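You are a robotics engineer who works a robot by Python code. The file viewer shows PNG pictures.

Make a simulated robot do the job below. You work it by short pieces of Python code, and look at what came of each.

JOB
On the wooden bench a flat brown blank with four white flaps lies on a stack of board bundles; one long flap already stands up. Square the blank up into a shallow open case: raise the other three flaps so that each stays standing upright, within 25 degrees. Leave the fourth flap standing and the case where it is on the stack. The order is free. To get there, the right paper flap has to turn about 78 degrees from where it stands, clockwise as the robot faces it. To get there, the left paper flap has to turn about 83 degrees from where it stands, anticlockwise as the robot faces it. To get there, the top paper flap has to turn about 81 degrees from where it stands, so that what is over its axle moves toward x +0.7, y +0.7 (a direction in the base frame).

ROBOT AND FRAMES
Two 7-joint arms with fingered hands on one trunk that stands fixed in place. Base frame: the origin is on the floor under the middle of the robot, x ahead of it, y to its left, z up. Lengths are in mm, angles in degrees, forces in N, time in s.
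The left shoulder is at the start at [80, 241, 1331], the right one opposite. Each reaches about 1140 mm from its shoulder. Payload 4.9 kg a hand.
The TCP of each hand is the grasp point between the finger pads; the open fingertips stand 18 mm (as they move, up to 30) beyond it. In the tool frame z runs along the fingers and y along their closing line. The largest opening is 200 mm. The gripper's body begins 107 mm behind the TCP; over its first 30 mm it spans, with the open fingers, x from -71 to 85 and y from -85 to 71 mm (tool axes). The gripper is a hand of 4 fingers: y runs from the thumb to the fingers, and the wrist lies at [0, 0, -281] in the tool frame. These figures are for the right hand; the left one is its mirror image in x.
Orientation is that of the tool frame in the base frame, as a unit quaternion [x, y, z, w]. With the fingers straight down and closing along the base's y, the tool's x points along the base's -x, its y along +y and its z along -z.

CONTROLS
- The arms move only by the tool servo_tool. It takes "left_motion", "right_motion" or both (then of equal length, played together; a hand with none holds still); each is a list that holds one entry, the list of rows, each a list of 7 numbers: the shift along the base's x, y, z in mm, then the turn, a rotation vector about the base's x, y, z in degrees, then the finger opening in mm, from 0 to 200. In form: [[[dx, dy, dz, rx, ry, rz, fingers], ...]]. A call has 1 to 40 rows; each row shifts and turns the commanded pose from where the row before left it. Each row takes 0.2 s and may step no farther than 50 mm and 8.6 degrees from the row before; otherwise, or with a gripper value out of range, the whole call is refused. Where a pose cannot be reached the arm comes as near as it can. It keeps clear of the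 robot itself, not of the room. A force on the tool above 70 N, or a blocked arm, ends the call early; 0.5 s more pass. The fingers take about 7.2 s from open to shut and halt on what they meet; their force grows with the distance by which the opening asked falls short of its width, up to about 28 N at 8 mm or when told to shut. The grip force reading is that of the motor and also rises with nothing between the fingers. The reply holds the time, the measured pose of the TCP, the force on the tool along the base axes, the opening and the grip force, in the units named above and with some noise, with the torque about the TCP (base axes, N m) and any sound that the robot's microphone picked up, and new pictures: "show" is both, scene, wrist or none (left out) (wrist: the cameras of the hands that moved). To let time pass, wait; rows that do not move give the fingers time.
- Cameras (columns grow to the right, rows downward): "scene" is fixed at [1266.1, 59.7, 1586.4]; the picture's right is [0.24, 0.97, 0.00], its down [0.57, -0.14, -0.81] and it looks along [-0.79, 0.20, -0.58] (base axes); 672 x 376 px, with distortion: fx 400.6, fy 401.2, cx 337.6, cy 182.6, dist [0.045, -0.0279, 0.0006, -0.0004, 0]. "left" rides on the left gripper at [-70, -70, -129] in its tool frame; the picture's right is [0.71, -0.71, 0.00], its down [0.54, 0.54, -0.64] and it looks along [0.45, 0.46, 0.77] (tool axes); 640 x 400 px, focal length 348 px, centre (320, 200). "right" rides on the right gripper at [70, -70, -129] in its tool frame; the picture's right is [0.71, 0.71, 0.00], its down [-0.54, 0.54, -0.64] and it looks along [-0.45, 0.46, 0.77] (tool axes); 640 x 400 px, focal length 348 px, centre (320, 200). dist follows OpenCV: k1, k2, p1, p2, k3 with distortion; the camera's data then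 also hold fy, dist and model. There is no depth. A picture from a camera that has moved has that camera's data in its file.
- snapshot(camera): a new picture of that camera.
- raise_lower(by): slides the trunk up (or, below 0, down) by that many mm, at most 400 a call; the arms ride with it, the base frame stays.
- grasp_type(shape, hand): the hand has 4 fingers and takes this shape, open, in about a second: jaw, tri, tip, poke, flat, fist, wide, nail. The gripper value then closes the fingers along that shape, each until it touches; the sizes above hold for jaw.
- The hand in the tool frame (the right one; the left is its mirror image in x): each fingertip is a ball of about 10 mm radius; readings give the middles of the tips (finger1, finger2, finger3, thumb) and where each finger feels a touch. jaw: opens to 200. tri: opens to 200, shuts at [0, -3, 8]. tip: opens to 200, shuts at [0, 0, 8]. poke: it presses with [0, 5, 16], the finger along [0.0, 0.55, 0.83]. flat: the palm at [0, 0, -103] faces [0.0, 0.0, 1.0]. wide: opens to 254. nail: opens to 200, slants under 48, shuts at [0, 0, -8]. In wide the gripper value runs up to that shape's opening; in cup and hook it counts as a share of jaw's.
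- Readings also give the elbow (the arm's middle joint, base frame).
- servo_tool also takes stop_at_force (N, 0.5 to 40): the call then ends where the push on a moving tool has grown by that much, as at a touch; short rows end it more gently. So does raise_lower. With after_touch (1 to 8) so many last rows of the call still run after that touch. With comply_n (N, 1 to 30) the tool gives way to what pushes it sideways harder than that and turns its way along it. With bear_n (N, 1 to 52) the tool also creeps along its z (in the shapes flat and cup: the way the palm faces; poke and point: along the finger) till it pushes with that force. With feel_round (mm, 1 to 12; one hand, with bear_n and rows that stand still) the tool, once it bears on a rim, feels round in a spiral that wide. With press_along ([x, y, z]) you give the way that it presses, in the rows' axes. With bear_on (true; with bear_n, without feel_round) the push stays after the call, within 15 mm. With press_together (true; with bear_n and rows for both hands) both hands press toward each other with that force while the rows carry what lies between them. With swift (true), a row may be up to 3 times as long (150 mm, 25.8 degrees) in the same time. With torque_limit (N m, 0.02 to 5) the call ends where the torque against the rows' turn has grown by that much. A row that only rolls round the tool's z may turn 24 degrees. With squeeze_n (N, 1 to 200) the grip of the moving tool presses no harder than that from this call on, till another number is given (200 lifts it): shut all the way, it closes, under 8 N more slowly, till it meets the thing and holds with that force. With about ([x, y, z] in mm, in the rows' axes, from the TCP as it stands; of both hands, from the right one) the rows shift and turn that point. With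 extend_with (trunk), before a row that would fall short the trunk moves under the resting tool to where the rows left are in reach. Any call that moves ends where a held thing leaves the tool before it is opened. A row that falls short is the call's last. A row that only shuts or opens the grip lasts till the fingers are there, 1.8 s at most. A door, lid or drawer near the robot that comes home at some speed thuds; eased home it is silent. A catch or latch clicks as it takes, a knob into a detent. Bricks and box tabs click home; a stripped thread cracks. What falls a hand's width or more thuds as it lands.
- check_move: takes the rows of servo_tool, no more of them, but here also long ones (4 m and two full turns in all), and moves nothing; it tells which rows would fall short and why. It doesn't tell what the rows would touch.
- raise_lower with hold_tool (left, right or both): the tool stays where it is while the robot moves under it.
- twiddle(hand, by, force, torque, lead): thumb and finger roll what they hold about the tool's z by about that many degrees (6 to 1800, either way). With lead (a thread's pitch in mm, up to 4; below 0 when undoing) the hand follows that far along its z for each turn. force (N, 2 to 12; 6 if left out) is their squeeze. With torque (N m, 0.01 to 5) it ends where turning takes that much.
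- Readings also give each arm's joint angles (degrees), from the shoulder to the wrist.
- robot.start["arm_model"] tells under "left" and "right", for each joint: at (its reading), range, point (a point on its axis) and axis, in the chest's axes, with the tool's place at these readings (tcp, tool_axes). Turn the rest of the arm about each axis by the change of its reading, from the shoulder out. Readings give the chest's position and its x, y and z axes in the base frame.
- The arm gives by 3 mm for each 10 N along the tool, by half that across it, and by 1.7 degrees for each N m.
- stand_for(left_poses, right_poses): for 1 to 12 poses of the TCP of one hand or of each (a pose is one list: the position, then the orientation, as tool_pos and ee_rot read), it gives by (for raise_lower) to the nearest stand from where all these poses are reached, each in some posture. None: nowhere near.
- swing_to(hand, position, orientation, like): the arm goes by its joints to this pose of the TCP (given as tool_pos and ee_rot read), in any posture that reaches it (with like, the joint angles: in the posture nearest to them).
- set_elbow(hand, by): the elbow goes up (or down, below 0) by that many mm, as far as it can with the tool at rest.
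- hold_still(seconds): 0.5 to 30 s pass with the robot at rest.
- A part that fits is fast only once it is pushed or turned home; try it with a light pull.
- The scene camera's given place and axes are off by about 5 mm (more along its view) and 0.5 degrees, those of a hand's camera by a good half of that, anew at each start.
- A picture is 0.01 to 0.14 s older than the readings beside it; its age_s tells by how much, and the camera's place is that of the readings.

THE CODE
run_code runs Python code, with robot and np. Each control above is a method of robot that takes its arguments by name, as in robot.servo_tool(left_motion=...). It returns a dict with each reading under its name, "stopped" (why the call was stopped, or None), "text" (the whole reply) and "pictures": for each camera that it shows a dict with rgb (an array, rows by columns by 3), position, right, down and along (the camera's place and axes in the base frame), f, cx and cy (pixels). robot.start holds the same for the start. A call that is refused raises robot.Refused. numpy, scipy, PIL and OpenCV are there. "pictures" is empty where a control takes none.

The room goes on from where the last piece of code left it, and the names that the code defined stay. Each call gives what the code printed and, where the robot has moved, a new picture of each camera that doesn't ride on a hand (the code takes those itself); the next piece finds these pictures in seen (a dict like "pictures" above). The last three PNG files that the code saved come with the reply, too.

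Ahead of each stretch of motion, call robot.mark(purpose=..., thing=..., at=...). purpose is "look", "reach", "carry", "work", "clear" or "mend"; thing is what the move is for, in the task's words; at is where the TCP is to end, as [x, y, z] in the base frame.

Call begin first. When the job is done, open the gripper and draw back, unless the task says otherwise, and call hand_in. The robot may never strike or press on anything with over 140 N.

Request:
begin()

```text
The code runs in /workdir/runs/start0.
time: 0.0
left_tool_pos: [337.1, 680.1, 1282.9]
left_ee_rot: [0.0, 1.0, -0.001, -0.001]
left_wrist_force: [0.2, 0.7, -0.4]
left_moment: [0.0, 0.03, 0.0]
left_gripper_width: 199.7
left_gripper_force: 0.1
left_shape: jaw
left_fingertips: [[-110.4, 0.0, 8.1], [0.1, 109.9, 8.2], [109.4, 0.0, 8.1], [0.6, -109.3, 8.1]]
left_joint angles: [3.4, 109.5, 72.8, 111.0, -114.3, -98.2, -29.1]
left_elbow: [496.1, 305.4, 1490.7]
right_tool_pos: [760.8, -35.0, 1203.5]
right_ee_rot: [0.0, 1.0, 0.0, 0.0]
right_wrist_force: [-0.8, -0.2, 0.2]
right_moment: [-0.01, -0.01, 0.0]
right_gripper_width: 200.0
right_gripper_force: 0.0
right_shape: jaw
right_fingertips: [[109.1, 0.6, 7.5], [0.5, 109.3, 8.0], [-109.2, -0.3, 8.5], [0.1, -110.1, 8.0]]
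right_joint angles: [16.5, 85.8, -62.6, 77.6, 78.9, -115.5, -32.5]
right_elbow: [520.8, -331.7, 1315.4]
trunk travel left (down, up): [-349.0, 491.0]
chest position: [6.6, 1.5, 1331.2]
chest axes: [[1.0, 0.0002, -0.0051], [-0.0002, 1.0, -0.0013], [0.0051, 0.0013, 1.0]]
at 0 s; pictures: scene
```

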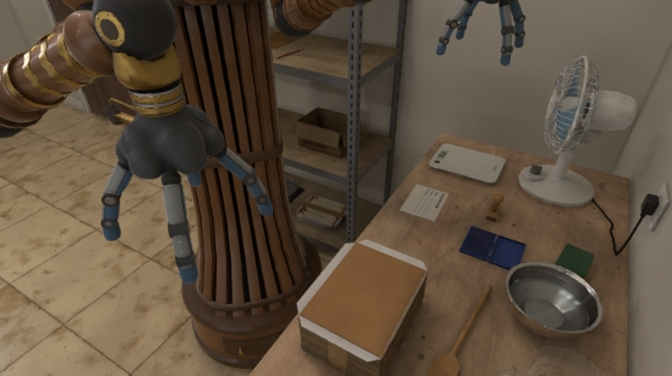

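```python
from PIL import Image
import cv2
print(robot.start.keys())
def save(p,name,sc=1,crop=None):
    im=Image.fromarray(np.array(p['rgb'],dtype=np.uint8))
    if crop: im=im.crop(crop)
    if sc!=1: im=im.resize((int(im.width*sc),int(im.height*sc)),Image.BICUBIC)
    im.save(name)
P={}
for c in ['scene','left','right']:
    r=robot.snapshot(camera=c)
    P[c]=r['pictures'][c]
    print({k:v for k,v in P[c].items() if k!='rgb'})
save(P['scene'],'s.png',5,(270,210,470,376))
save(P['left'],'l.png',2)
save(P['right'],'r.png',2)
print(robot.start['arm_model'])
```

```text
dict_keys(['stopped', 'text', 'time', 'left_tool_pos', 'left_ee_rot', 'left_wrist_force', 'left_moment', 'left_gripper_width', 'left_gripper_force', 'left_shape', 'left_fingertips', 'left_joint angles', 'left_elbow', 'right_tool_pos', 'right_ee_rot', 'right_wrist_force', 'right_moment', 'right_gripper_width', 'right_gripper_force', 'right_shape', 'right_fingertips', 'right_joint angles', 'right_elbow', 'trunk travel left (down, up)', 'chest position', 'chest axes', 'pictures', 'arm_model'])
{'position': array([1266.1,   59.7, 1586.4]), 'right': array([0.2447, 0.9696, 0.    ]), 'down': array([ 0.5662, -0.1429, -0.8118]), 'along': array([-0.7871,  0.1986, -0.584 ]), 'f': 400.6, 'cx': 337.6, 'cy': 182.6, 'fy': 401.2, 'dist': array([ 0.045 , -0.0279,  0.0006, -0.0004,  0.    ]), 'model': 'radial', 'age_s': 0.02}
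{'position': array([ 407.6,  612.4, 1411.7]), 'right': array([-7.064e-01, -7.078e-01, -3.000e-04]), 'down': array([-0.5421,  0.5407,  0.6432]), 'along': array([-0.4552,  0.4545, -0.7657]), 'f': 348.1, 'cx': 320.0, 'cy': 200.0, 'age_s': 0.041}
{'position': array([ 692.9, -106.4, 1334. ]), 'right': array([-7.077e-01,  7.065e-01, -3.000e-04]), 'down': array([0.5418, 0.5431, 0.6415]), 'along': array([ 0.4533,  0.4539, -0.7671]), 'f': 348.1, 'cx': 320.0, 'cy': 200.0, 'age_s': 0.026}
{'left': {'at': [3.44, 109.46, 72.83, 110.95, -114.28, -98.19, -29.09], 'range': [[-107.0, 107.0], [-66.0, 124.0], [-147.0, 147.0], [2.0, 147.0], [-164.0, 164.0], [-115.0, 115.0], [-172.0, 172.0]], 'point': [[72.6, 239.1, 111.1], [73.2, 239.3, 0.8], [199.2, 246.8, 46.2], [486.8, 303.6, 163.5], [457.1, 434.1, 199.1], [321.7, 676.8, 238.3], [322.3, 676.9, 168.3]], 'axis': [[-0.0051, -0.0013, 1.0], [0.0601, -0.9982, -0.001], [-0.9395, -0.0562, -0.338], [-0.3046, -0.3149, 0.8989], [0.4825, -0.8647, -0.1394], [0.8738, 0.4861, 0.0089], [-0.0092, -0.0016, 1.0]], 'slides': [False, False, False, False, False, False, False], 'tcp': [324.3, 677.2, -42.4], 'tool_axes': [[-1.0, 0.0, -0.0092], [0.0, 1.0, 0.0016], [0.0092, 0.0016, -1.0]]}, 'right': {'at': [16.53, 85.82, -62.63, 77.63, 78.94, -115.48, -32.5], 'range': [[-107.0, 107.0], [-66.0, 124.0], [-147.0, 147.0], [2.0, 147.0], [-164.0, 164.0], [-115.0, 115.0], [-172.0, 172.0]], 'point': [[72.6, -242.8, 110.5], [73.2, -242.6, 0.2], [201.5, -280.7, -8.9], [512.6, -334.7, -11.3], [612.3, -253.1, 39.4], [747.3, -39.5, 161.7], [747.9, -39.4, 91.7]], 'axis': [[0.0051, 0.0013, -1.0], [-0.2845, -0.9587, -0.0027], [0.9565, -0.2837, -0.0684], [-0.0733, -0.4603, 0.8848], [0.4808, 0.7609, 0.4357], [0.8435, -0.5371, 0.0073], [0.0095, 0.0012, -1.0]], 'slides': [False, False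, False, False, False, False, False], 'tcp': [749.9, -39.1, -119.0], 'tool_axes': [[-1.0, -0.0001, -0.0095], [-0.0001, 1.0, 0.0012], [0.0095, 0.0012, -1.0]]}}
at 0 s; pictures: s.png, l.png, r.png
```

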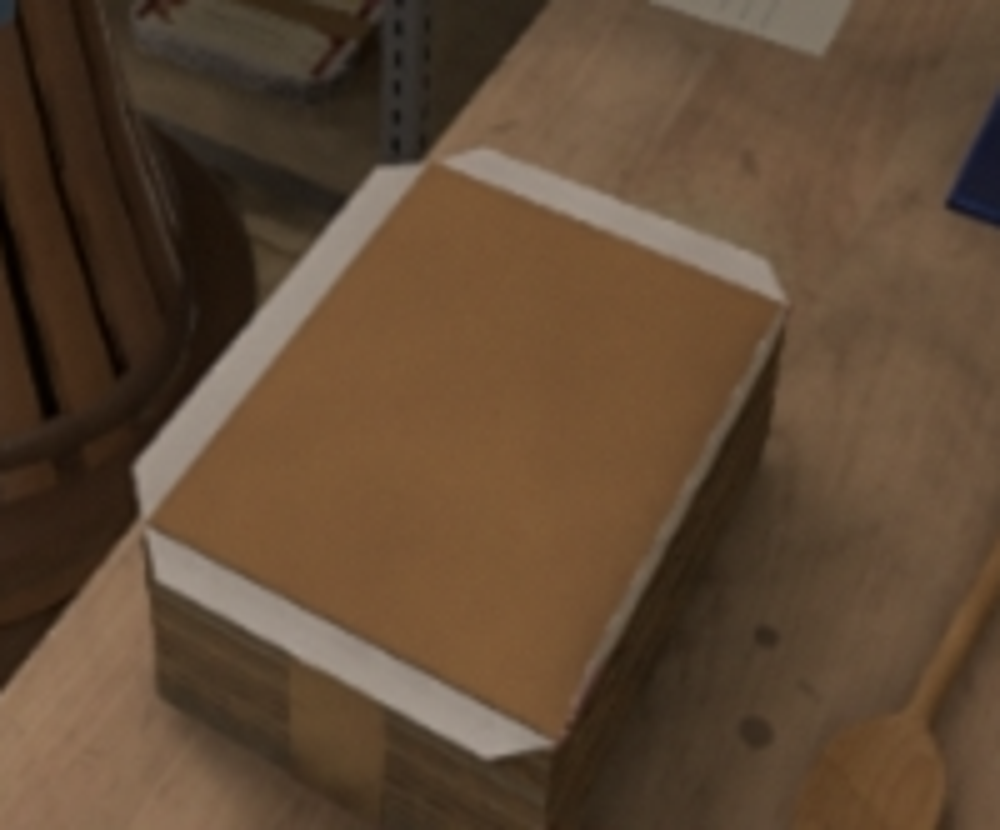

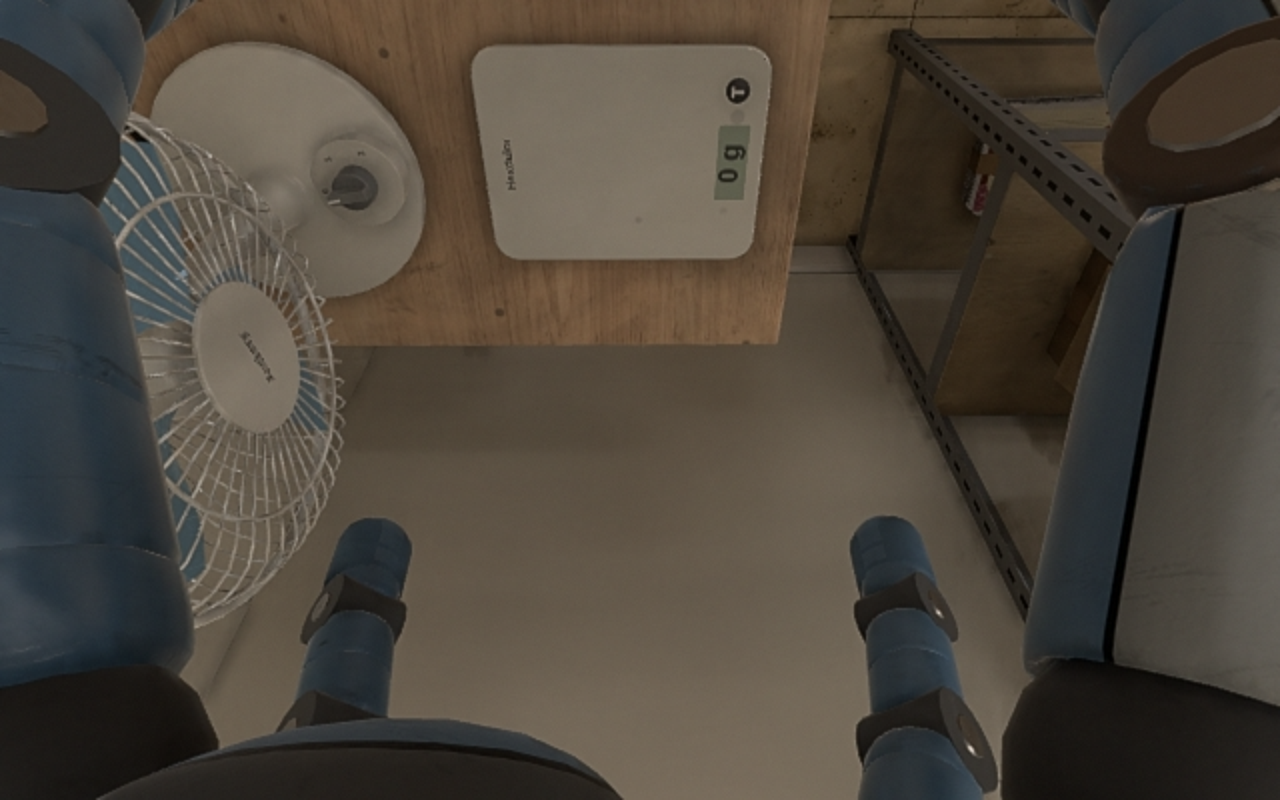

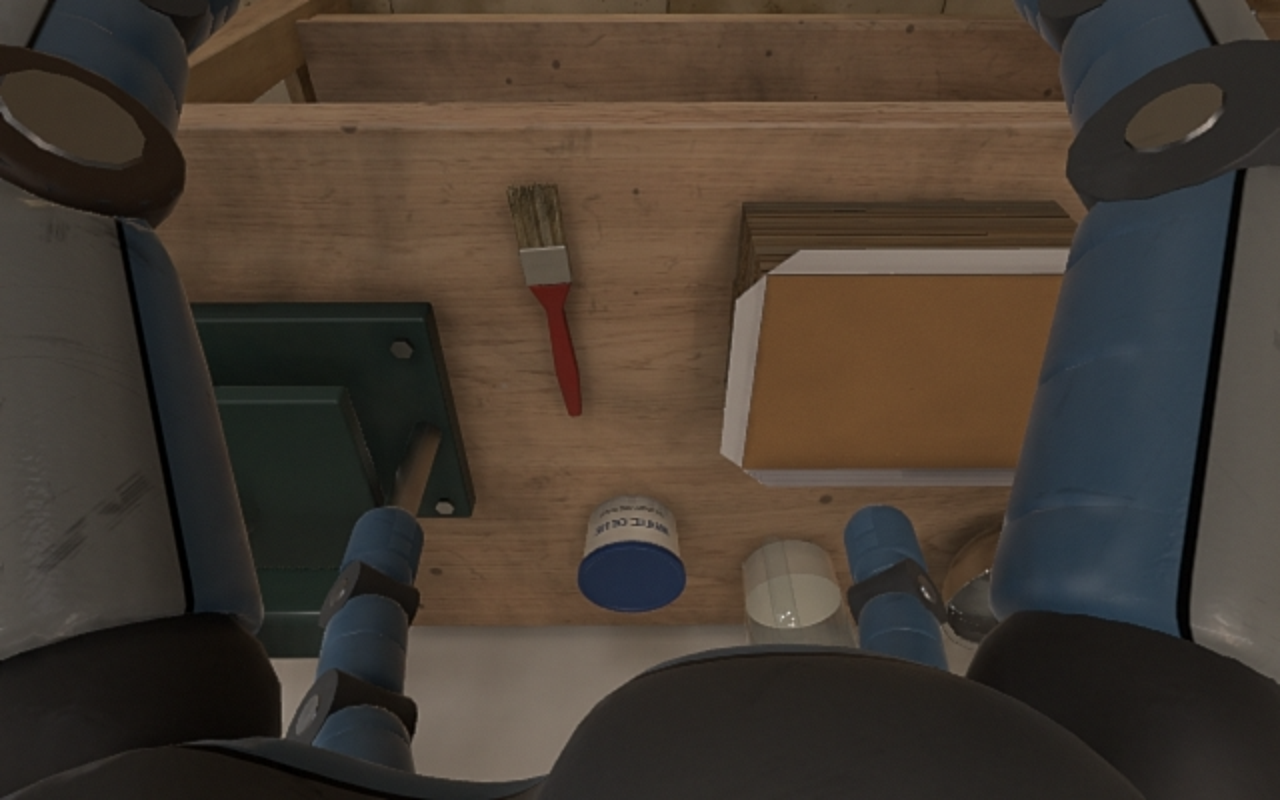

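```python
def avg(c,n=6):
    L=[robot.snapshot(camera=c)['pictures'][c] for i in range(n)]
    p=dict(L[-1]); p['rgb']=np.mean([np.array(l['rgb'],float) for l in L],0)
    for k in ['position','right','down','along']:
        p[k]=np.mean([l[k] for l in L],0)
    return p
from PIL import ImageDraw
def zoom(p,name,crop,sc,gain=1.4,step=10,pts=None):
    a=np.clip(np.array(p['rgb'],float)*gain,0,255).astype(np.uint8)
    im=Image.fromarray(a).crop(crop); im=im.resize((im.width*sc,im.height*sc),Image.BICUBIC)
    d=ImageDraw.Draw(im)
    for x in range((crop[0]//step+1)*step,crop[2],step):
        X=(x-crop[0]+.5)*sc; d.line([X,0,X,6],fill='yellow'); d.text((X-8,8),str(x),fill='yellow')
    for y in range((crop[1]//step+1)*step,crop[3],step):
        Y=(y-crop[1]+.5)*sc; d.line([0,Y,6,Y],fill='yellow'); d.text((8,Y-5),str(y),fill='yellow')
    if pts is not None:
        for q in pts:
            X=(q[0]-crop[0]+.5)*sc;Y=(q[1]-crop[1]+.5)*sc
            d.ellipse([X-2,Y-2,X+2,Y+2],outline='red')
    im.save(name)
S0=avg('scene');R0=avg('right')
zoom(S0,'s.png',(285,226,445,376),7)
zoom(R0,'r.png',(345,85,555,255),6)
print(R0['position'],R0['along'])
```

```text
[ 692.9 -106.4 1334. ] [ 0.4533  0.4539 -0.7671]
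at 0 s; pictures: s.png, r.png
```

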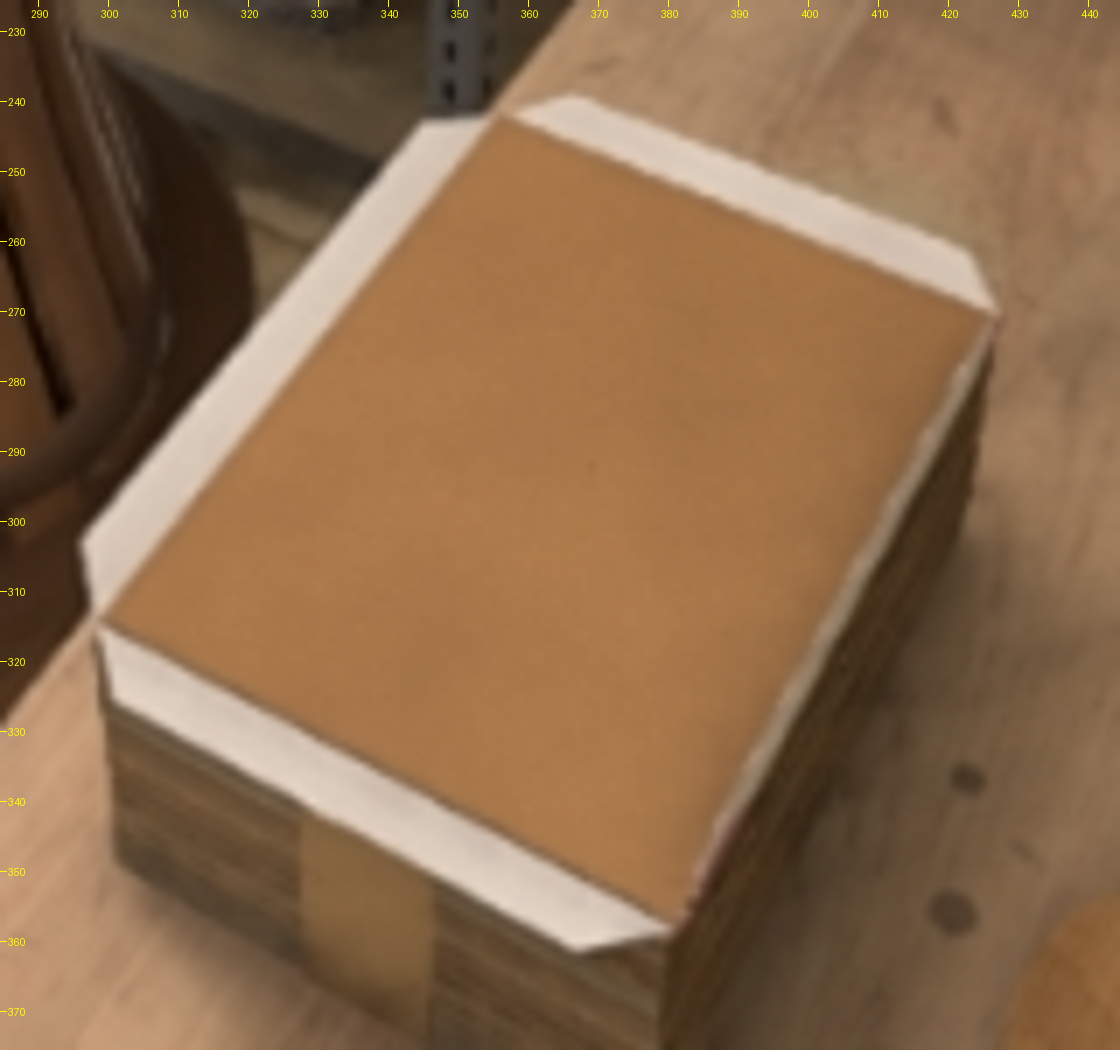

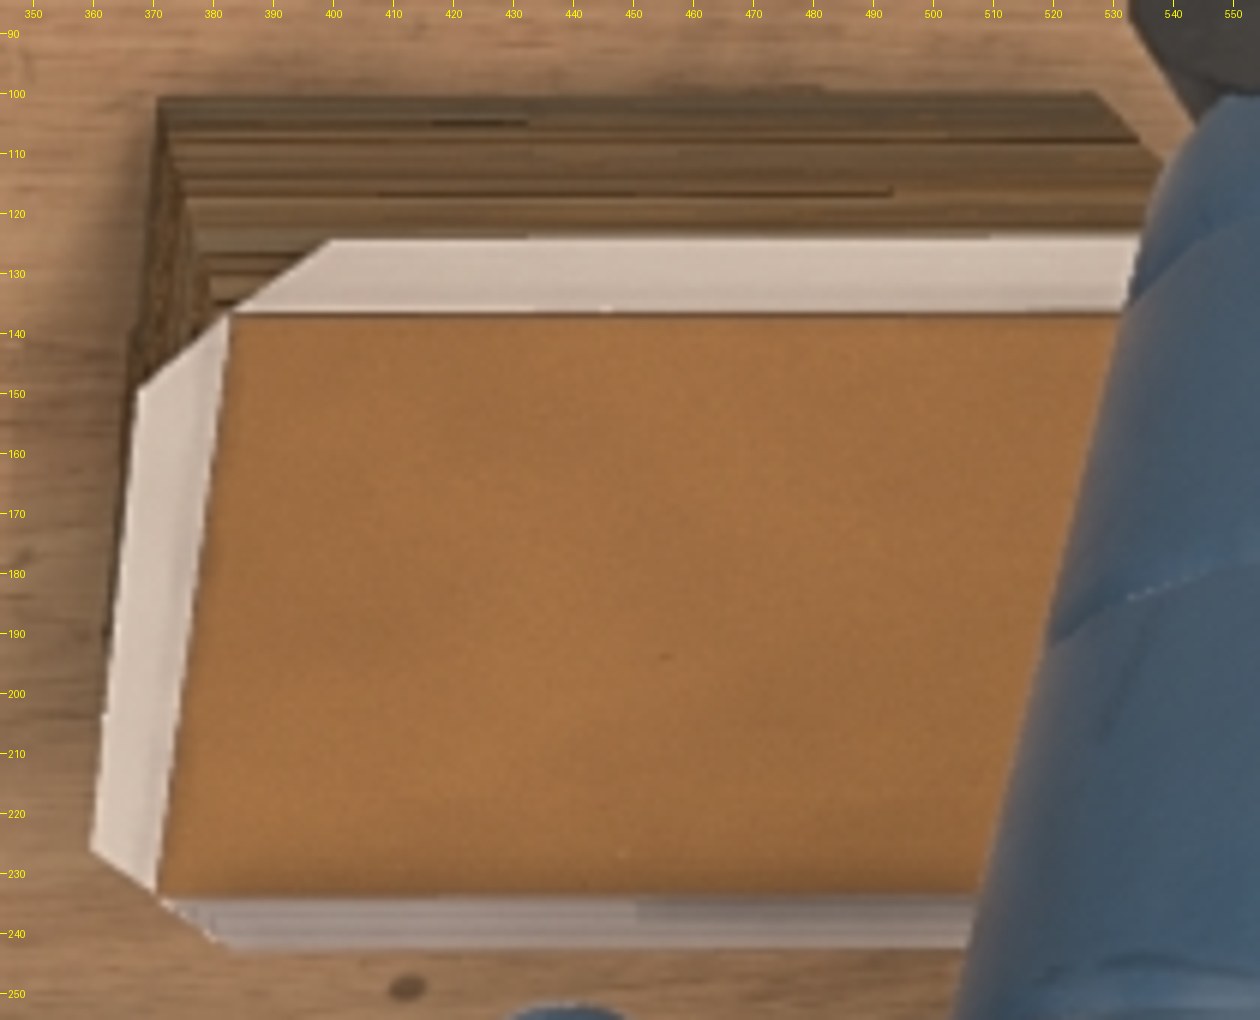

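```python
def ray(p,uv):
    fy=p.get('fy',p['f'])
    if 'dist' in p:
        K=np.array([[p['f'],0,p['cx']],[0,fy,p['cy']],[0,0,1]])
        x,y=cv2.undistortPoints(np.array([[uv]],float),K,np.array(p['dist']))[0,0]
    else: x,y=(uv[0]-p['cx'])/p['f'],(uv[1]-p['cy'])/fy
    d=np.array(p['along'])+x*np.array(p['right'])+y*np.array(p['down'])
    return np.array(p['position']),d/np.linalg.norm(d)
def tri(*obs):
    A=np.zeros((3,3));b=np.zeros(3);rs=[ray(*o) for o in obs]
    for o,d in rs:
        M=np.eye(3)-np.outer(d,d);A+=M;b+=M@o
    X=np.linalg.solve(A,b)
    return X,[np.linalg.norm(np.cross(X-o,d)) for o,d in rs]
def onz(p,uv,z):
    o,d=ray(p,uv);return o+d*(z-o[2])/d[2]
def proj(p,X):
    q=np.array(X)-p['position'];z=q@p['along'];x=q@p['right']/z;y=q@p['down']/z
    if 'dist' in p:
        k1,k2,p1,p2,k3=p['dist'];r2=x*x+y*y;s=1+k1*r2+k2*r2*r2
        x,y=x*s+2*p1*x*y+p2*(r2+2*x*x),y*s+p1*(r2+2*y*y)+2*p2*x*y
    return np.array([p['cx']+p['f']*x,p['cy']+p.get('fy',p['f'])*y])
s=np.sqrt(.5);U=np.array([s,s,0]);V=np.array([-s,s,0]);Z=np.array([0,0,1.])
B=np.c_[U,V,Z]
np.set_printoptions(precision=1,suppress=True)
for n,a,b in [('NR',(298.3,314.3),(382.5,136.7)),('FR',(381.5,358),(370.5,234)),('Rn',(300.5,325.5),(367.5,149.5)),('Rf',(367,361.5),(359.5,226)),('Nr',(296,302.8),(399.5,124.3)),('stackNR',(301,348.5),(370.7,100.5)),('knot',(420.7,356),(412.3,249))]:
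    X,e=tri((S0,a),(R0,b));print(n,X,X@B,np.array(e))
```

```text
NR [793.2 103.9 946.1] [ 634.4 -487.4  946.1] [1.1 1.1]
FR [914.1 225.9 948.2] [ 806.1 -486.6  948.2] [1.2 1.2]
Rn [818.4 104.1 947.3] [ 652.3 -505.1  947.3] [1.4 1.4]
Rf [914.5 200.  948.9] [ 788.1 -505.2  948.9] [1.1 1.1]
Nr [767.5 104.  947.6] [ 616.2 -469.1  947.6] [1.4 1.4]
stackNR [795.  102.7 838. ] [ 634.7 -489.6  838. ] [0.5 0.5]
knot [903.6 312.  922.9] [ 859.6 -418.3  922.9] [13.9 13.9]
at 0 s; pictures: none, as the robot has not moved
```

```python
for n,a in [('NR',(298.3,314.3)),('FR',(381.5,358)),('NL',(355.5,241.8)),('FL',(427.3,270.3))]:
    X=onz(S0,a,946);print(n,X,X@B)
for n,a in [('Rn',(300.5,325.5)),('Rf',(367,361.5)),('Nr',(296,302.8)),('Nl',(345,242.7)),('Ln',(366.5,239)),('Lf',(423,261.5))]:
    X=onz(S0,a,949);print(n,X,X@B)
for n,a in [('NR',(382.5,136.7)),('FR',(370.5,234)),('N..',(531,136.7)),('F..',(507,233.8))]:
    X=onz(R0,a,946);print(n,X,X@B)
for n,a in [('Rn',(367.5,149.5)),('Rf',(359.5,226)),('Nr',(399.5,124.3))]:
    X=onz(R0,a,949);print(n,X,X@B)
X=onz(R0,(383,242.5),965);print(X@B)
for n,a in [('stackNR',(370.7,100.5)),('stackNL',(527,100)),('edge',(320,64)),('brush',(265,93)),('brush',(287,207)),('glue',(316,265)),('jar',(395,290)),('press',(216,152)),('press',(236,258))]:
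    X=onz(R0,a,838);print(n,X,X@B)
for n,a in [('spoon',(490,288)),('spoon',(445,365)),('bowl',(550,315)),('pad',(470,245)),('stamp',(493,218)),('fan',(555,185)),('card',(424,203))]:
    X=onz(S0,a,838);print(n,X,X@B)
print(np.array([80,241,1331])@B,np.array([80,-241,1331])@B, np.array(robot.start['left_tool_pos'])@B,np.array(robot.start['right_tool_pos'])@B)
save(S0,'s.png',2)
zoom(S0,'h.png',(70,0,300,300),4,step=20)
```

```text
NR [793.8 103.  946. ] [ 634.1 -488.5  946. ]
FR [913.7 225.4 946. ] [ 805.4 -486.7  946. ]
NL [635.6 260.7 946. ] [ 633.8 -265.1  946. ]
FL [753.1 382.8 946. ] [ 803.2 -261.9  946. ]
Rn [820.5 102.7 949. ] [ 652.8 -507.5  949. ]
Rf [915.3 199.  949. ] [ 787.9 -506.5  949. ]
Nr [769.5 102.8 949. ] [ 616.8 -471.5  949. ]
Nl [635.6 236.  949. ] [ 616.3 -282.5  949. ]
Ln [636.  286.6 949. ] [ 652.3 -247.1  949. ]
Lf [730.6 382.8 949. ] [ 787.3 -246.   949. ]
NR [792.9 105.2 946. ] [ 635.  -486.3  946. ]
FR [915.2 229.3 946. ] [ 809.2 -485.   946. ]
N.. [660.3 237.5 946. ] [ 634.8 -299.   946. ]
F.. [762.1 381.3 946. ] [ 808.5 -269.2  946. ]
Rn [817.4 104.6 949. ] [ 652. -504.  949.]
Rf [914.2 201.2 949. ] [ 788.7 -504.2  949. ]
Nr [766.7 104.7 949. ] [ 616.2 -468.1  949. ]
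[ 808.4 -468.   965. ]
stackNR [794.8 103.1 838. ] [ 635.  -489.1  838. ]
stackNL [628.7 267.9 838. ] [ 634.  -255.1  838. ]
edge [810.7  11.4 838. ] [ 581.3 -565.2  838. ]
brush [897.9 -16.2 838. ] [ 623.5 -646.4  838. ]
brush [1042.3  155.3  838. ] [ 846.8 -627.2  838. ]
glue [1124.   312.9  838. ] [1016.  -573.5  838. ]
jar [1056.6  509.4  838. ] [1107.3 -386.9  838. ]
press [1035.   -9.  838.] [ 725.5 -738.2  838. ]
press [1229.6  174.5  838. ] [ 992.9 -746.1  838. ]
spoon [751.2 555.8 838. ] [ 924.2 -138.1  838. ]
spoon [897.4 368.6 838. ] [ 895.2 -374.   838. ]
bowl [847.3 641.7 838. ] [1052.9 -145.4  838. ]
pad [613.1 582.1 838. ] [845.1 -21.9 838. ]
stamp [531.4 699.4 838. ] [870.3 118.8 838. ]
fan [436.7 973.5 838. ] [997.2 379.5 838. ]
card [421.3 538.6 838. ] [678.8  83.  838. ]
[ 227.   113.8 1331. ] [-113.8 -227.  1331. ] [ 719.3  242.5 1282.9] [ 513.2 -562.7 1203.5]
at 0 s; pictures: s.png, h.png
```

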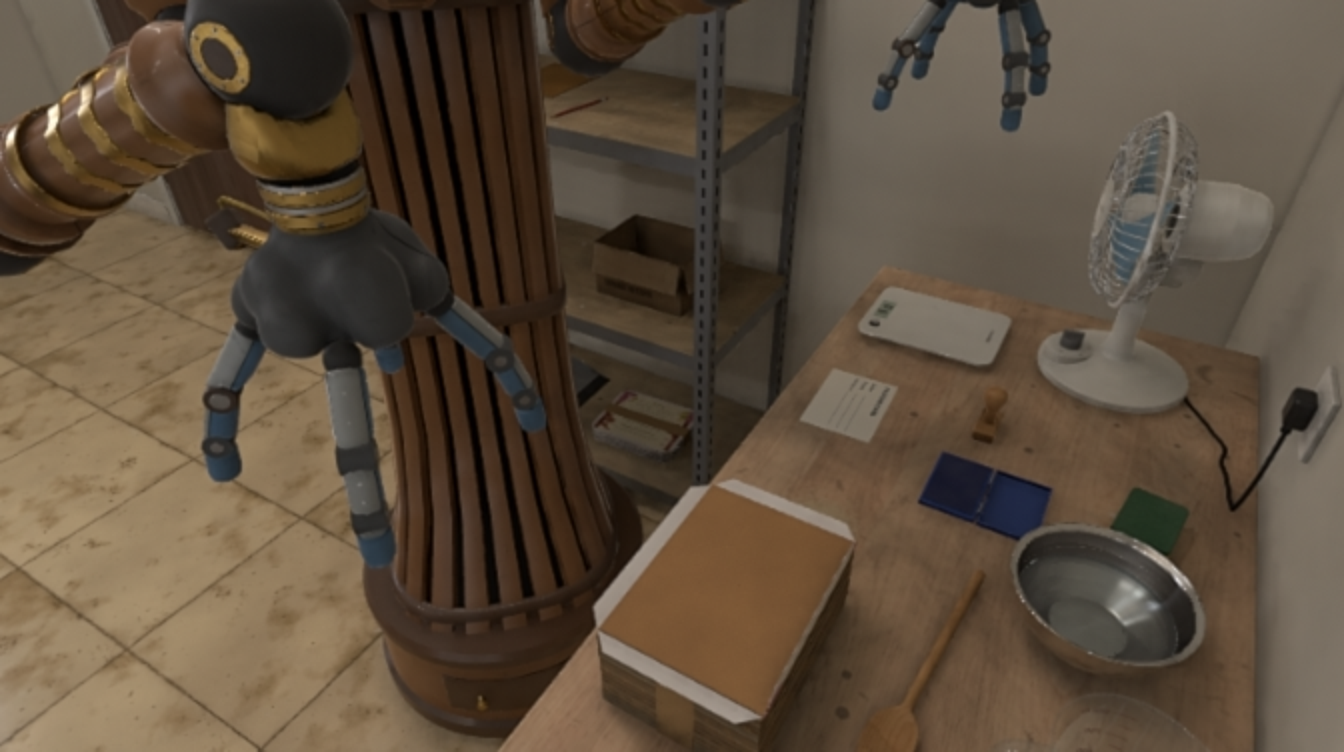

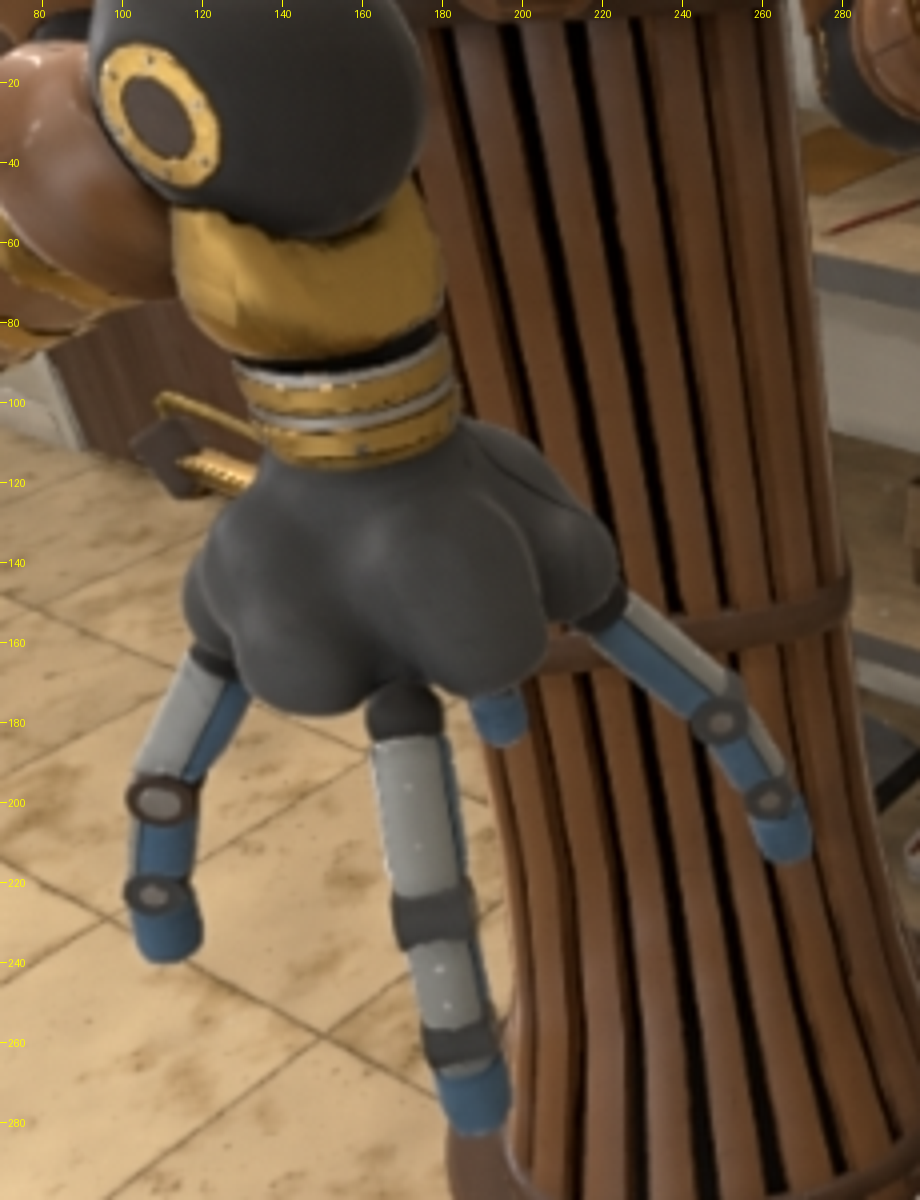

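```python
from scipy.spatial.transform import Rotation as Rot, Slerp
def W(u,v,z): return B@np.array([u,v,z],float)
def ori(head,tilt):
    # head: direction (deg, in the bench frame from +u toward +v) in which the finger points
    a=np.radians(head);t=np.radians(tilt)
    d=np.cos(a)*U+np.sin(a)*V
    z=np.sin(t)*d-np.cos(t)*Z; y=np.cos(t)*d+np.sin(t)*Z
    return Rot.from_matrix(np.c_[np.cross(y,z),y,z])
last=robot.start
def pose(h,r=None):
    r=r or last
    return np.array(r[h+'_tool_pos'],float),Rot.from_quat(r[h+'_ee_rot'])
def longrows(h,ps):
    p,R=pose(h);rows=[]
    for q,Q in ps:
        rows.append([*map(float,q-p),*map(float,(Q*R.inv()).as_rotvec(degrees=True)),200.]);p,R=q,Q
    return rows
print(robot.check_move(left_motion=[longrows('left',[(W(730,-330,1030),ori(-90,30)),(W(730,-350,960),ori(-90,30)),(W(720,-220,1000),ori(-90,35)),(W(720,-240,935),ori(-90,35))])])['text'])
print(robot.check_move(right_motion=[longrows('right',[(W(720,-550,1000),ori(90,35)),(W(720,-510,935),ori(90,35)),(W(720,-490,970),ori(90,35)),(W(590,-520,970),ori(45,35)),(W(610,-400,935),ori(15,35)),(W(700,-420,965),ori(30,30))])])['text'])
```

```text
every row is in reach
left fingertips at the last pose, as now bent (base frame): [[603.0, 258.0, 930.0], [744.0, 272.0, 993.0], [759.0, 413.0, 930.0], [617.0, 399.0, 867.0]]
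right hand would fall short: row 1, 2, 3, 4 (row 1: the arm is stretched; short by 103.0 mm and 20.0 degrees; another posture of the arm reaches the last pose; with extend_with the robot looks for a place from which the rows are in reach)
right fingertips at the last pose, as now bent (base frame): [[688.0, 228.0, 960.0], [817.0, 291.0, 1014.0], [898.0, 171.0, 960.0], [768.0, 107.0, 905.0]]
at 0 s; pictures: scene
```

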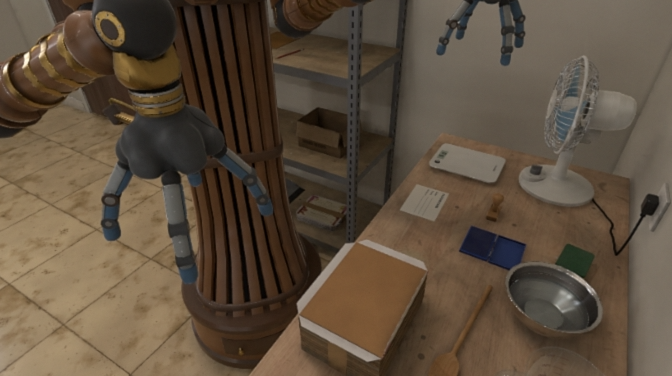

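```python
print(robot.check_move(right_motion=[longrows('right',[(W(700,-550,1000),ori(45,40)),(W(715,-525,930),ori(45,40)),(W(715,-490,970),ori(45,40)),(W(590,-520,970),ori(45,40)),(W(610,-400,935),ori(35,40)),(W(700,-420,965),ori(40,30))])])['text'])
robot.mark(purpose='reach',thing='blank and its right paper flap',at=W(700,-550,990).tolist())
r=robot.grasp_type(shape='poke',hand='right')
r=robot.grasp_type(shape='poke',hand='left');last=r
print(r['text'])
S=avg('scene',3);zoom(S,'h.png',(70,60,300,300),4,step=20)
save(robot.snapshot(camera='right')['pictures']['right'],'r.png',2)
save(robot.snapshot(camera='left')['pictures']['left'],'l.png',2)
```

```text
every row is in reach
right fingertips at the last pose, as now bent (base frame): [[684.0, 209.0, 960.0], [801.0, 294.0, 1014.0], [901.0, 190.0, 960.0], [784.0, 105.0, 905.0]]
time: 3.2
left_tool_pos: [337.2, 679.6, 1282.8]
left_ee_rot: [0.0, 1.0, -0.001, -0.001]
left_wrist_force: [0.5, 0.0, 0.3]
left_moment: [-0.03, -0.01, 0.0]
left_gripper_width: 0.0
left_gripper_force: 0.0
left_shape: poke
left_fingertips: [[-33.1, 0.3, -37.2], [0.0, 30.9, -35.5], [32.4, 0.0, -37.7], [-0.1, 2.9, 7.4]]
left_joint angles: [3.4, 109.4, 72.8, 111.0, -114.3, -98.2, -29.1]
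left_elbow: [494.5, 307.0, 1489.6]
right_tool_pos: [761.6, -36.1, 1204.4]
right_ee_rot: [0.0, 1.0, 0.0, -0.001]
right_wrist_force: [-0.5, -0.2, -0.2]
right_moment: [-0.02, -0.01, 0.0]
right_gripper_width: 0.0
right_gripper_force: 0.2
right_shape: poke
right_fingertips: [[33.6, 0.4, -37.6], [-0.4, 33.3, -38.4], [-33.8, -0.5, -38.1], [0.3, -0.1, 7.7]]
right_joint angles: [16.5, 85.8, -62.6, 77.6, 79.0, -115.6, -32.5]
right_elbow: [520.0, -334.1, 1317.0]
trunk travel left (down, up): [-349.0, 491.0]
chest position: [6.7, 1.5, 1331.2]
chest axes: [[1.0, 0.0, -0.0051], [0.0, 1.0, -0.0013], [0.0051, 0.0013, 1.0]]
at 3 s; pictures: scene, h.png, r.png, l.png
```

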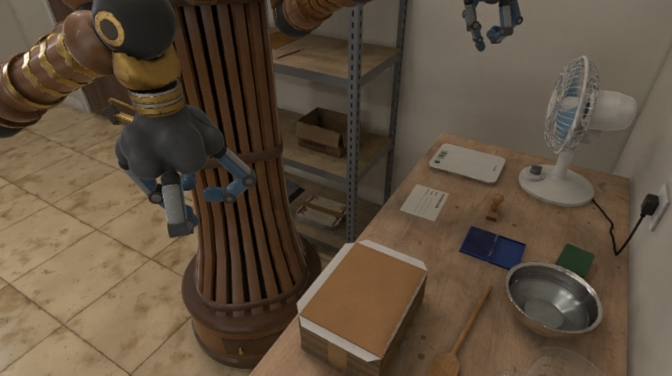

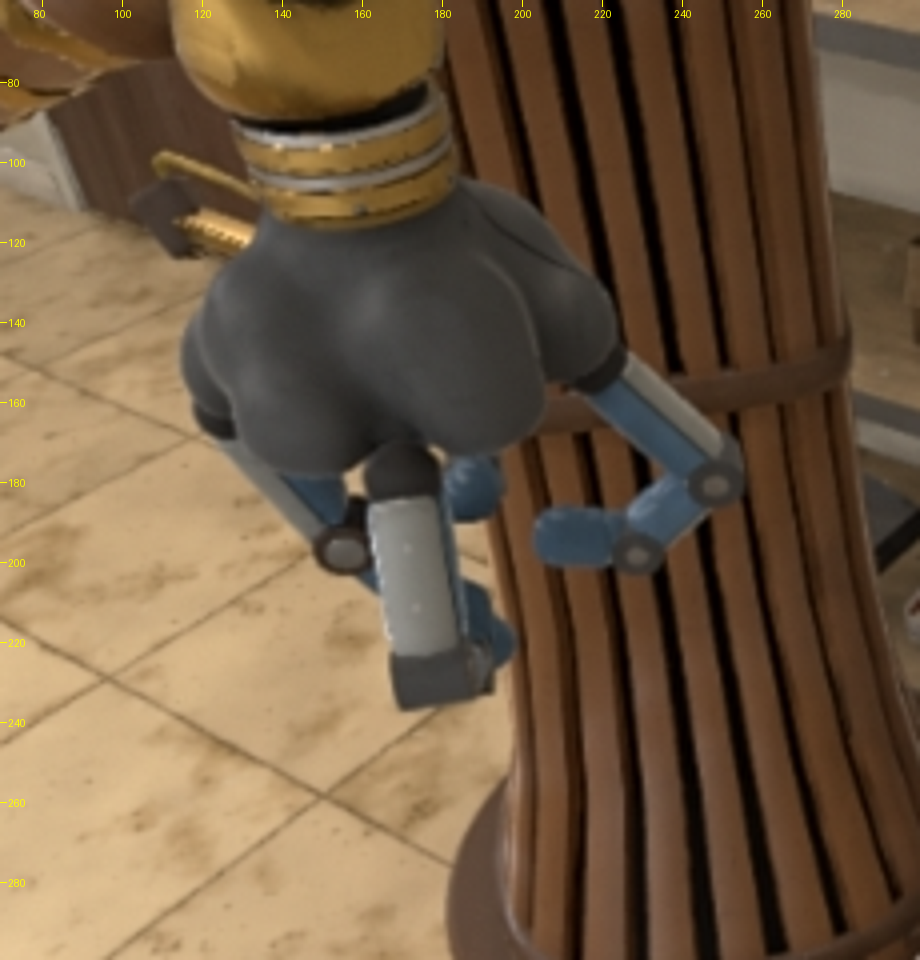

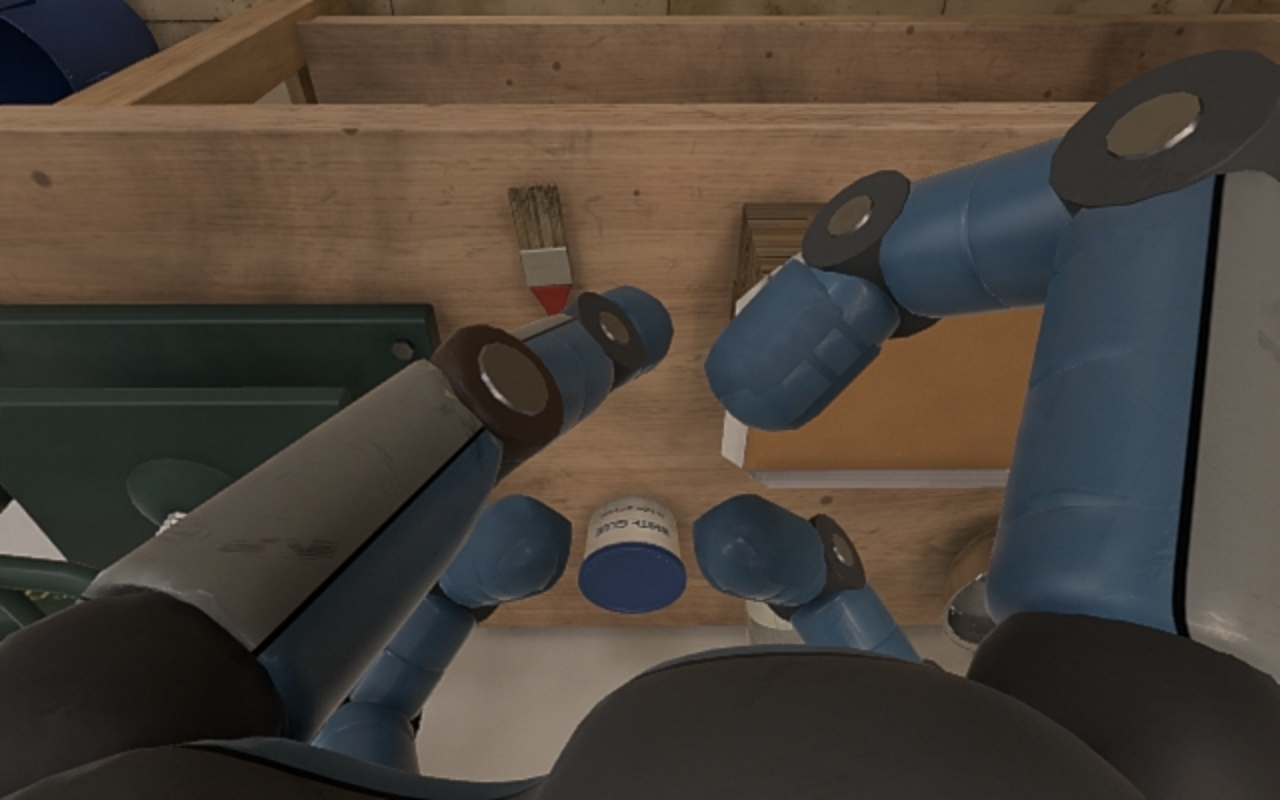

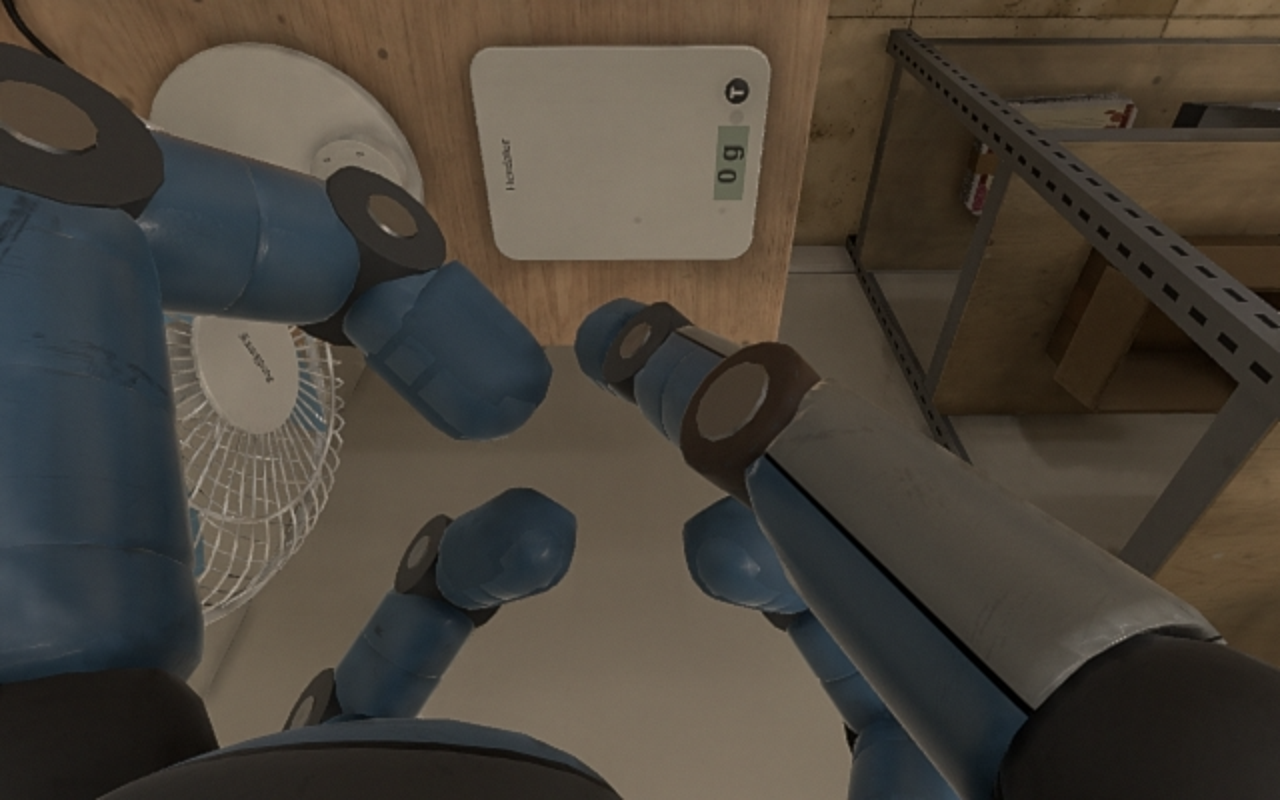

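```python
def chain(pts,n=4):
    out=[]
    for a,b in zip(pts[:-1],pts[1:]):
        for t in np.linspace(0,1,n,endpoint=False): out.append(np.array(a)*(1-t)+np.array(b)*t)
    return out+[np.array(pts[-1],float)]
def model(h):
    th=chain([(0,0,8,10),(0,-16,-16,12),(0,-35,-45,14),(0,-57,-110,15)])
    o=[]
    for dx,dy in [(1,0),(0,1),(-1,0)]:
        o+=chain([(dx*r_,dy*r_,z,q) for r_,z,q in [(33,-38,10),(62,-32,12),(90,-55,14),(57,-110,15)]])
    for a in np.arange(0,360,45): o.append((45*np.cos(np.radians(a)),45*np.sin(np.radians(a)),-138,38))
    o+=chain([(0,0,-170,45),(0,0,-281,65)])
    o.append((70 if h=='right' else -70,-70,-135,25))
    return np.array(th),np.array(o,float)
BALL=np.array([0,0,8.])
def place(h,ball,R):
    p=ball-R.apply(BALL)
    return [np.c_[(R.apply(m[:,:3])+p)@B,m[:,3]] for m in model(h)]
def ori3(head,tilt,roll): return ori(head,tilt)*Rot.from_euler('z',-roll,degrees=True)
def boxd(S,lo,hi):
    d=np.maximum(np.maximum(np.array(lo)-S[:,:3],S[:,:3]-np.array(hi)),0);return (np.linalg.norm(d,axis=1)-S[:,3]).min()
def hh(a,b):
    a=np.vstack(a);b=np.vstack(b)
    return (np.linalg.norm(a[:,None,:3]-b[None,:,:3],axis=2)-a[:,None,3]-b[None,:,3]).min()
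FD=np.array([0,.55,.83])
Lh=place('left',W(725,-360,956),ori3(-80,35,-10))
print('right flap')
for o in [(45,40,0),(45,40,20),(45,40,35),(50,40,25),(55,40,25),(50,45,25)]:
    R=ori3(*o);m=place('right',W(715,-504,934),R);m2=place('right',W(715,-490,963),R)
    print(o,'finger',R.apply(FD)@B*10,'clear',round(boxd(m[1],(615,-507,838),(808,-244,951))),'hands',round(hh(m2,Lh)),'wrist dist',np.linalg.norm(W(715,-525,930)+R.apply([0,0,-289])-[80,-241,1331]).round())
print('near flap')
for o in [(45,40,-30),(30,40,-15),(20,35,-10),(20,35,0),(10,35,0)]:
    R=ori3(*o);m=place('right',W(617,-395,934),R);m2=place('right',W(632,-395,963),R)
    print(o,'finger',R.apply(FD)@B*10,'clear',round(boxd(m[1],(615,-507,838),(808,-244,951))),'hands',round(hh(m2,Lh)))
Rr=ori3(50,40,25)
print(robot.check_move(right_motion=[longrows('right',[(W(700,-550,1000),Rr),(W(712,-530,935),Rr),(W(712,-490,970),Rr)])])['text'])
print(robot.check_move(left_motion=[longrows('left',[(W(725,-330,1020),ori3(-80,35,-10)),(W(725,-355,962),ori3(-80,35,-10)),(W(720,-220,935),ori3(-80,35,-10))])])['text'])
```

```text
right flap
(45, 40, 0) finger [ 6.8  6.8 -2.8] clear 2 hands 47 wrist dist 839.0
(45, 40, 20) finger [ 5.2  7.9 -3. ] clear -12 hands 25 wrist dist 839.0
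(45, 40, 35) finger [ 4.   8.4 -3.5] clear -13 hands 23 wrist dist 839.0
(50, 40, 25) finger [ 4.1  8.5 -3.2] clear -12 hands 25 wrist dist 854.0
(55, 40, 25) finger [ 3.3  8.8 -3.2] clear -10 hands 27 wrist dist 870.0
(50, 45, 25) finger [ 4.3  8.7 -2.3] clear -14 hands 33 wrist dist 855.0
near flap
(45, 40, -30) finger [ 8.3  4.4 -3.3] clear -13 hands 13
(30, 40, -15) finger [ 8.9  3.5 -2.9] clear -9 hands 19
(20, 35, -10) finger [ 9.   2.2 -3.7] clear 0 hands 9
(20, 35, 0) finger [ 8.7  3.2 -3.6] clear 4 hands 18
(10, 35, 0) finger [ 9.1  1.6 -3.6] clear 7 hands 7
every row is in reach
right fingertips at the last pose, as now bent (base frame): [[821.0, 118.0, 990.0], [835.0, 154.0, 1020.0], [881.0, 145.0, 1009.0], [849.0, 161.0, 965.0]]
every row is in reach
left fingertips at the last pose, as now bent (base frame): [[624.0, 341.0, 964.0], [664.0, 346.0, 983.0], [668.0, 389.0, 970.0], [668.0, 349.0, 933.0]]
at 3 s; pictures: scene
```

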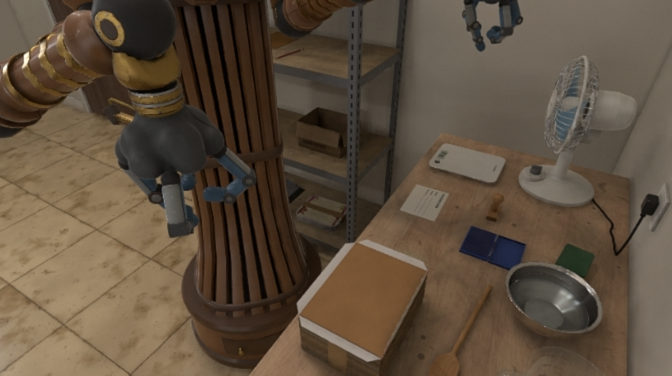

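```python
Lh=place('left',W(730,-350,956),ori3(-90,35,0))
res=[]
for hd in range(30,95,5):
  for t in range(15,50,5):
    for ro in range(-30,70,10):
        R=ori3(hd,t,ro);f=R.apply(FD)@B
        el=np.degrees(np.arctan2(-f[2],f[1]));wd=np.linalg.norm(W(710,-520,934)+R.apply([0,0,-289])-[80,-241,1331])
        if el>36 or wd>885: continue
        m=place('right',W(710,-504,936),R);m2=place('right',W(710,-490,963),R)
        res.append((round(boxd(m[1],(615,-507,838),(808,-244,951))),hd,t,ro,round(el),round(wd),round(hh(m2,Lh))))
res.sort(reverse=True);print(*res[:15],sep='\n');print(*[x for x in res if x[5]<855][:10],sep='\n')
res=[]
for hd in range(0,60,5):
  for t in range(15,50,5):
    for ro in range(-60,40,10):
        R=ori3(hd,t,ro);f=R.apply(FD)@B
        el=np.degrees(np.arctan2(-f[2],f[0]))
        if el>36: continue
        m=place('right',W(617,-395,936),R);m2=place('right',W(632,-395,963),R)
        res.append((round(boxd(m[1],(615,-507,838),(808,-244,951))),hd,t,ro,round(el),round(hh(m2,Lh))))
res.sort(reverse=True);print('near',*res[:20],sep='\n')
for o in [(55,35,0),(60,35,0),(65,35,0)]:
    R=ori3(*o);print(o,robot.check_move(right_motion=[longrows('right',[(W(710,-530,930)-R.apply(BALL),R)])])['text'].split('\n')[0])
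```

```text
(22, 60, 35, 60, 32, 875, 78)
(22, 60, 35, -30, 34, 875, 78)
(22, 60, 30, 60, 36, 873, 73)
(21, 65, 30, 50, 33, 885, 66)
(21, 60, 40, 60, 27, 878, 83)
(21, 60, 40, -30, 27, 878, 83)
(21, 55, 40, -30, 30, 862, 80)
(21, 50, 40, -30, 33, 847, 74)
(20, 55, 40, 60, 27, 862, 80)
(19, 60, 45, 60, 23, 883, 88)
(19, 60, 45, 50, 20, 883, 80)
(19, 60, 45, -30, 21, 883, 88)
(19, 60, 40, 50, 24, 878, 73)
(19, 55, 45, 60, 23, 865, 85)
(19, 55, 45, -30, 23, 865, 85)
(21, 50, 40, -30, 33, 847, 74)
(19, 50, 45, -30, 25, 848, 80)
(19, 45, 45, -30, 29, 831, 74)
(19, 40, 45, -30, 33, 814, 69)
(18, 50, 35, -20, 34, 847, 72)
(17, 50, 40, -20, 27, 847, 77)
(17, 45, 40, -20, 30, 831, 80)
(17, 40, 40, -20, 34, 816, 74)
(16, 50, 45, 60, 23, 848, 80)
(16, 50, 45, -20, 20, 848, 82)
near
(27, 10, 40, -40, 22, 10)
(27, 10, 35, -40, 27, 7)
(27, 5, 45, -40, 18, 10)
(26, 15, 45, -40, 17, 16)
(26, 15, 40, -40, 22, 12)
(26, 10, 45, -30, 15, 11)
(26, 10, 45, -40, 17, 13)
(26, 10, 30, -40, 31, 5)
(26, 5, 40, -40, 22, 8)
(26, 5, 35, -40, 27, 7)
(26, 5, 30, -40, 32, 4)
(26, 0, 45, -40, 18, 9)
(26, 0, 45, -50, 22, 18)
(26, 0, 40, -40, 23, 8)
(26, 0, 40, -50, 27, 18)
(26, 0, 35, -40, 28, 6)
(26, 0, 35, -50, 32, 17)
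(26, 0, 30, -40, 33, 4)
(25, 20, 35, -50, 29, 15)
(25, 20, 30, -50, 33, 12)
(55, 35, 0) every row is in reach
(60, 35, 0) right hand would fall short: row 1 (row 1: the arm is stretched; short by 22.0 mm and 3.0 degrees; the last pose is in reach with the trunk moved by -150.0 mm; with extend_with the robot looks for a place from which the rows are in reach)
(65, 35, 0) right hand would fall short: row 1 (row 1: the arm is stretched; short by 40.0 mm and 5.0 degrees; no clear posture reaches the last pose from here; it does with the tool turned by [8.0, -23.0, -17.0] degrees about the base axes; with extend_with the robot looks for a place from which the rows are in reach)
at 3 s; pictures: scene
```

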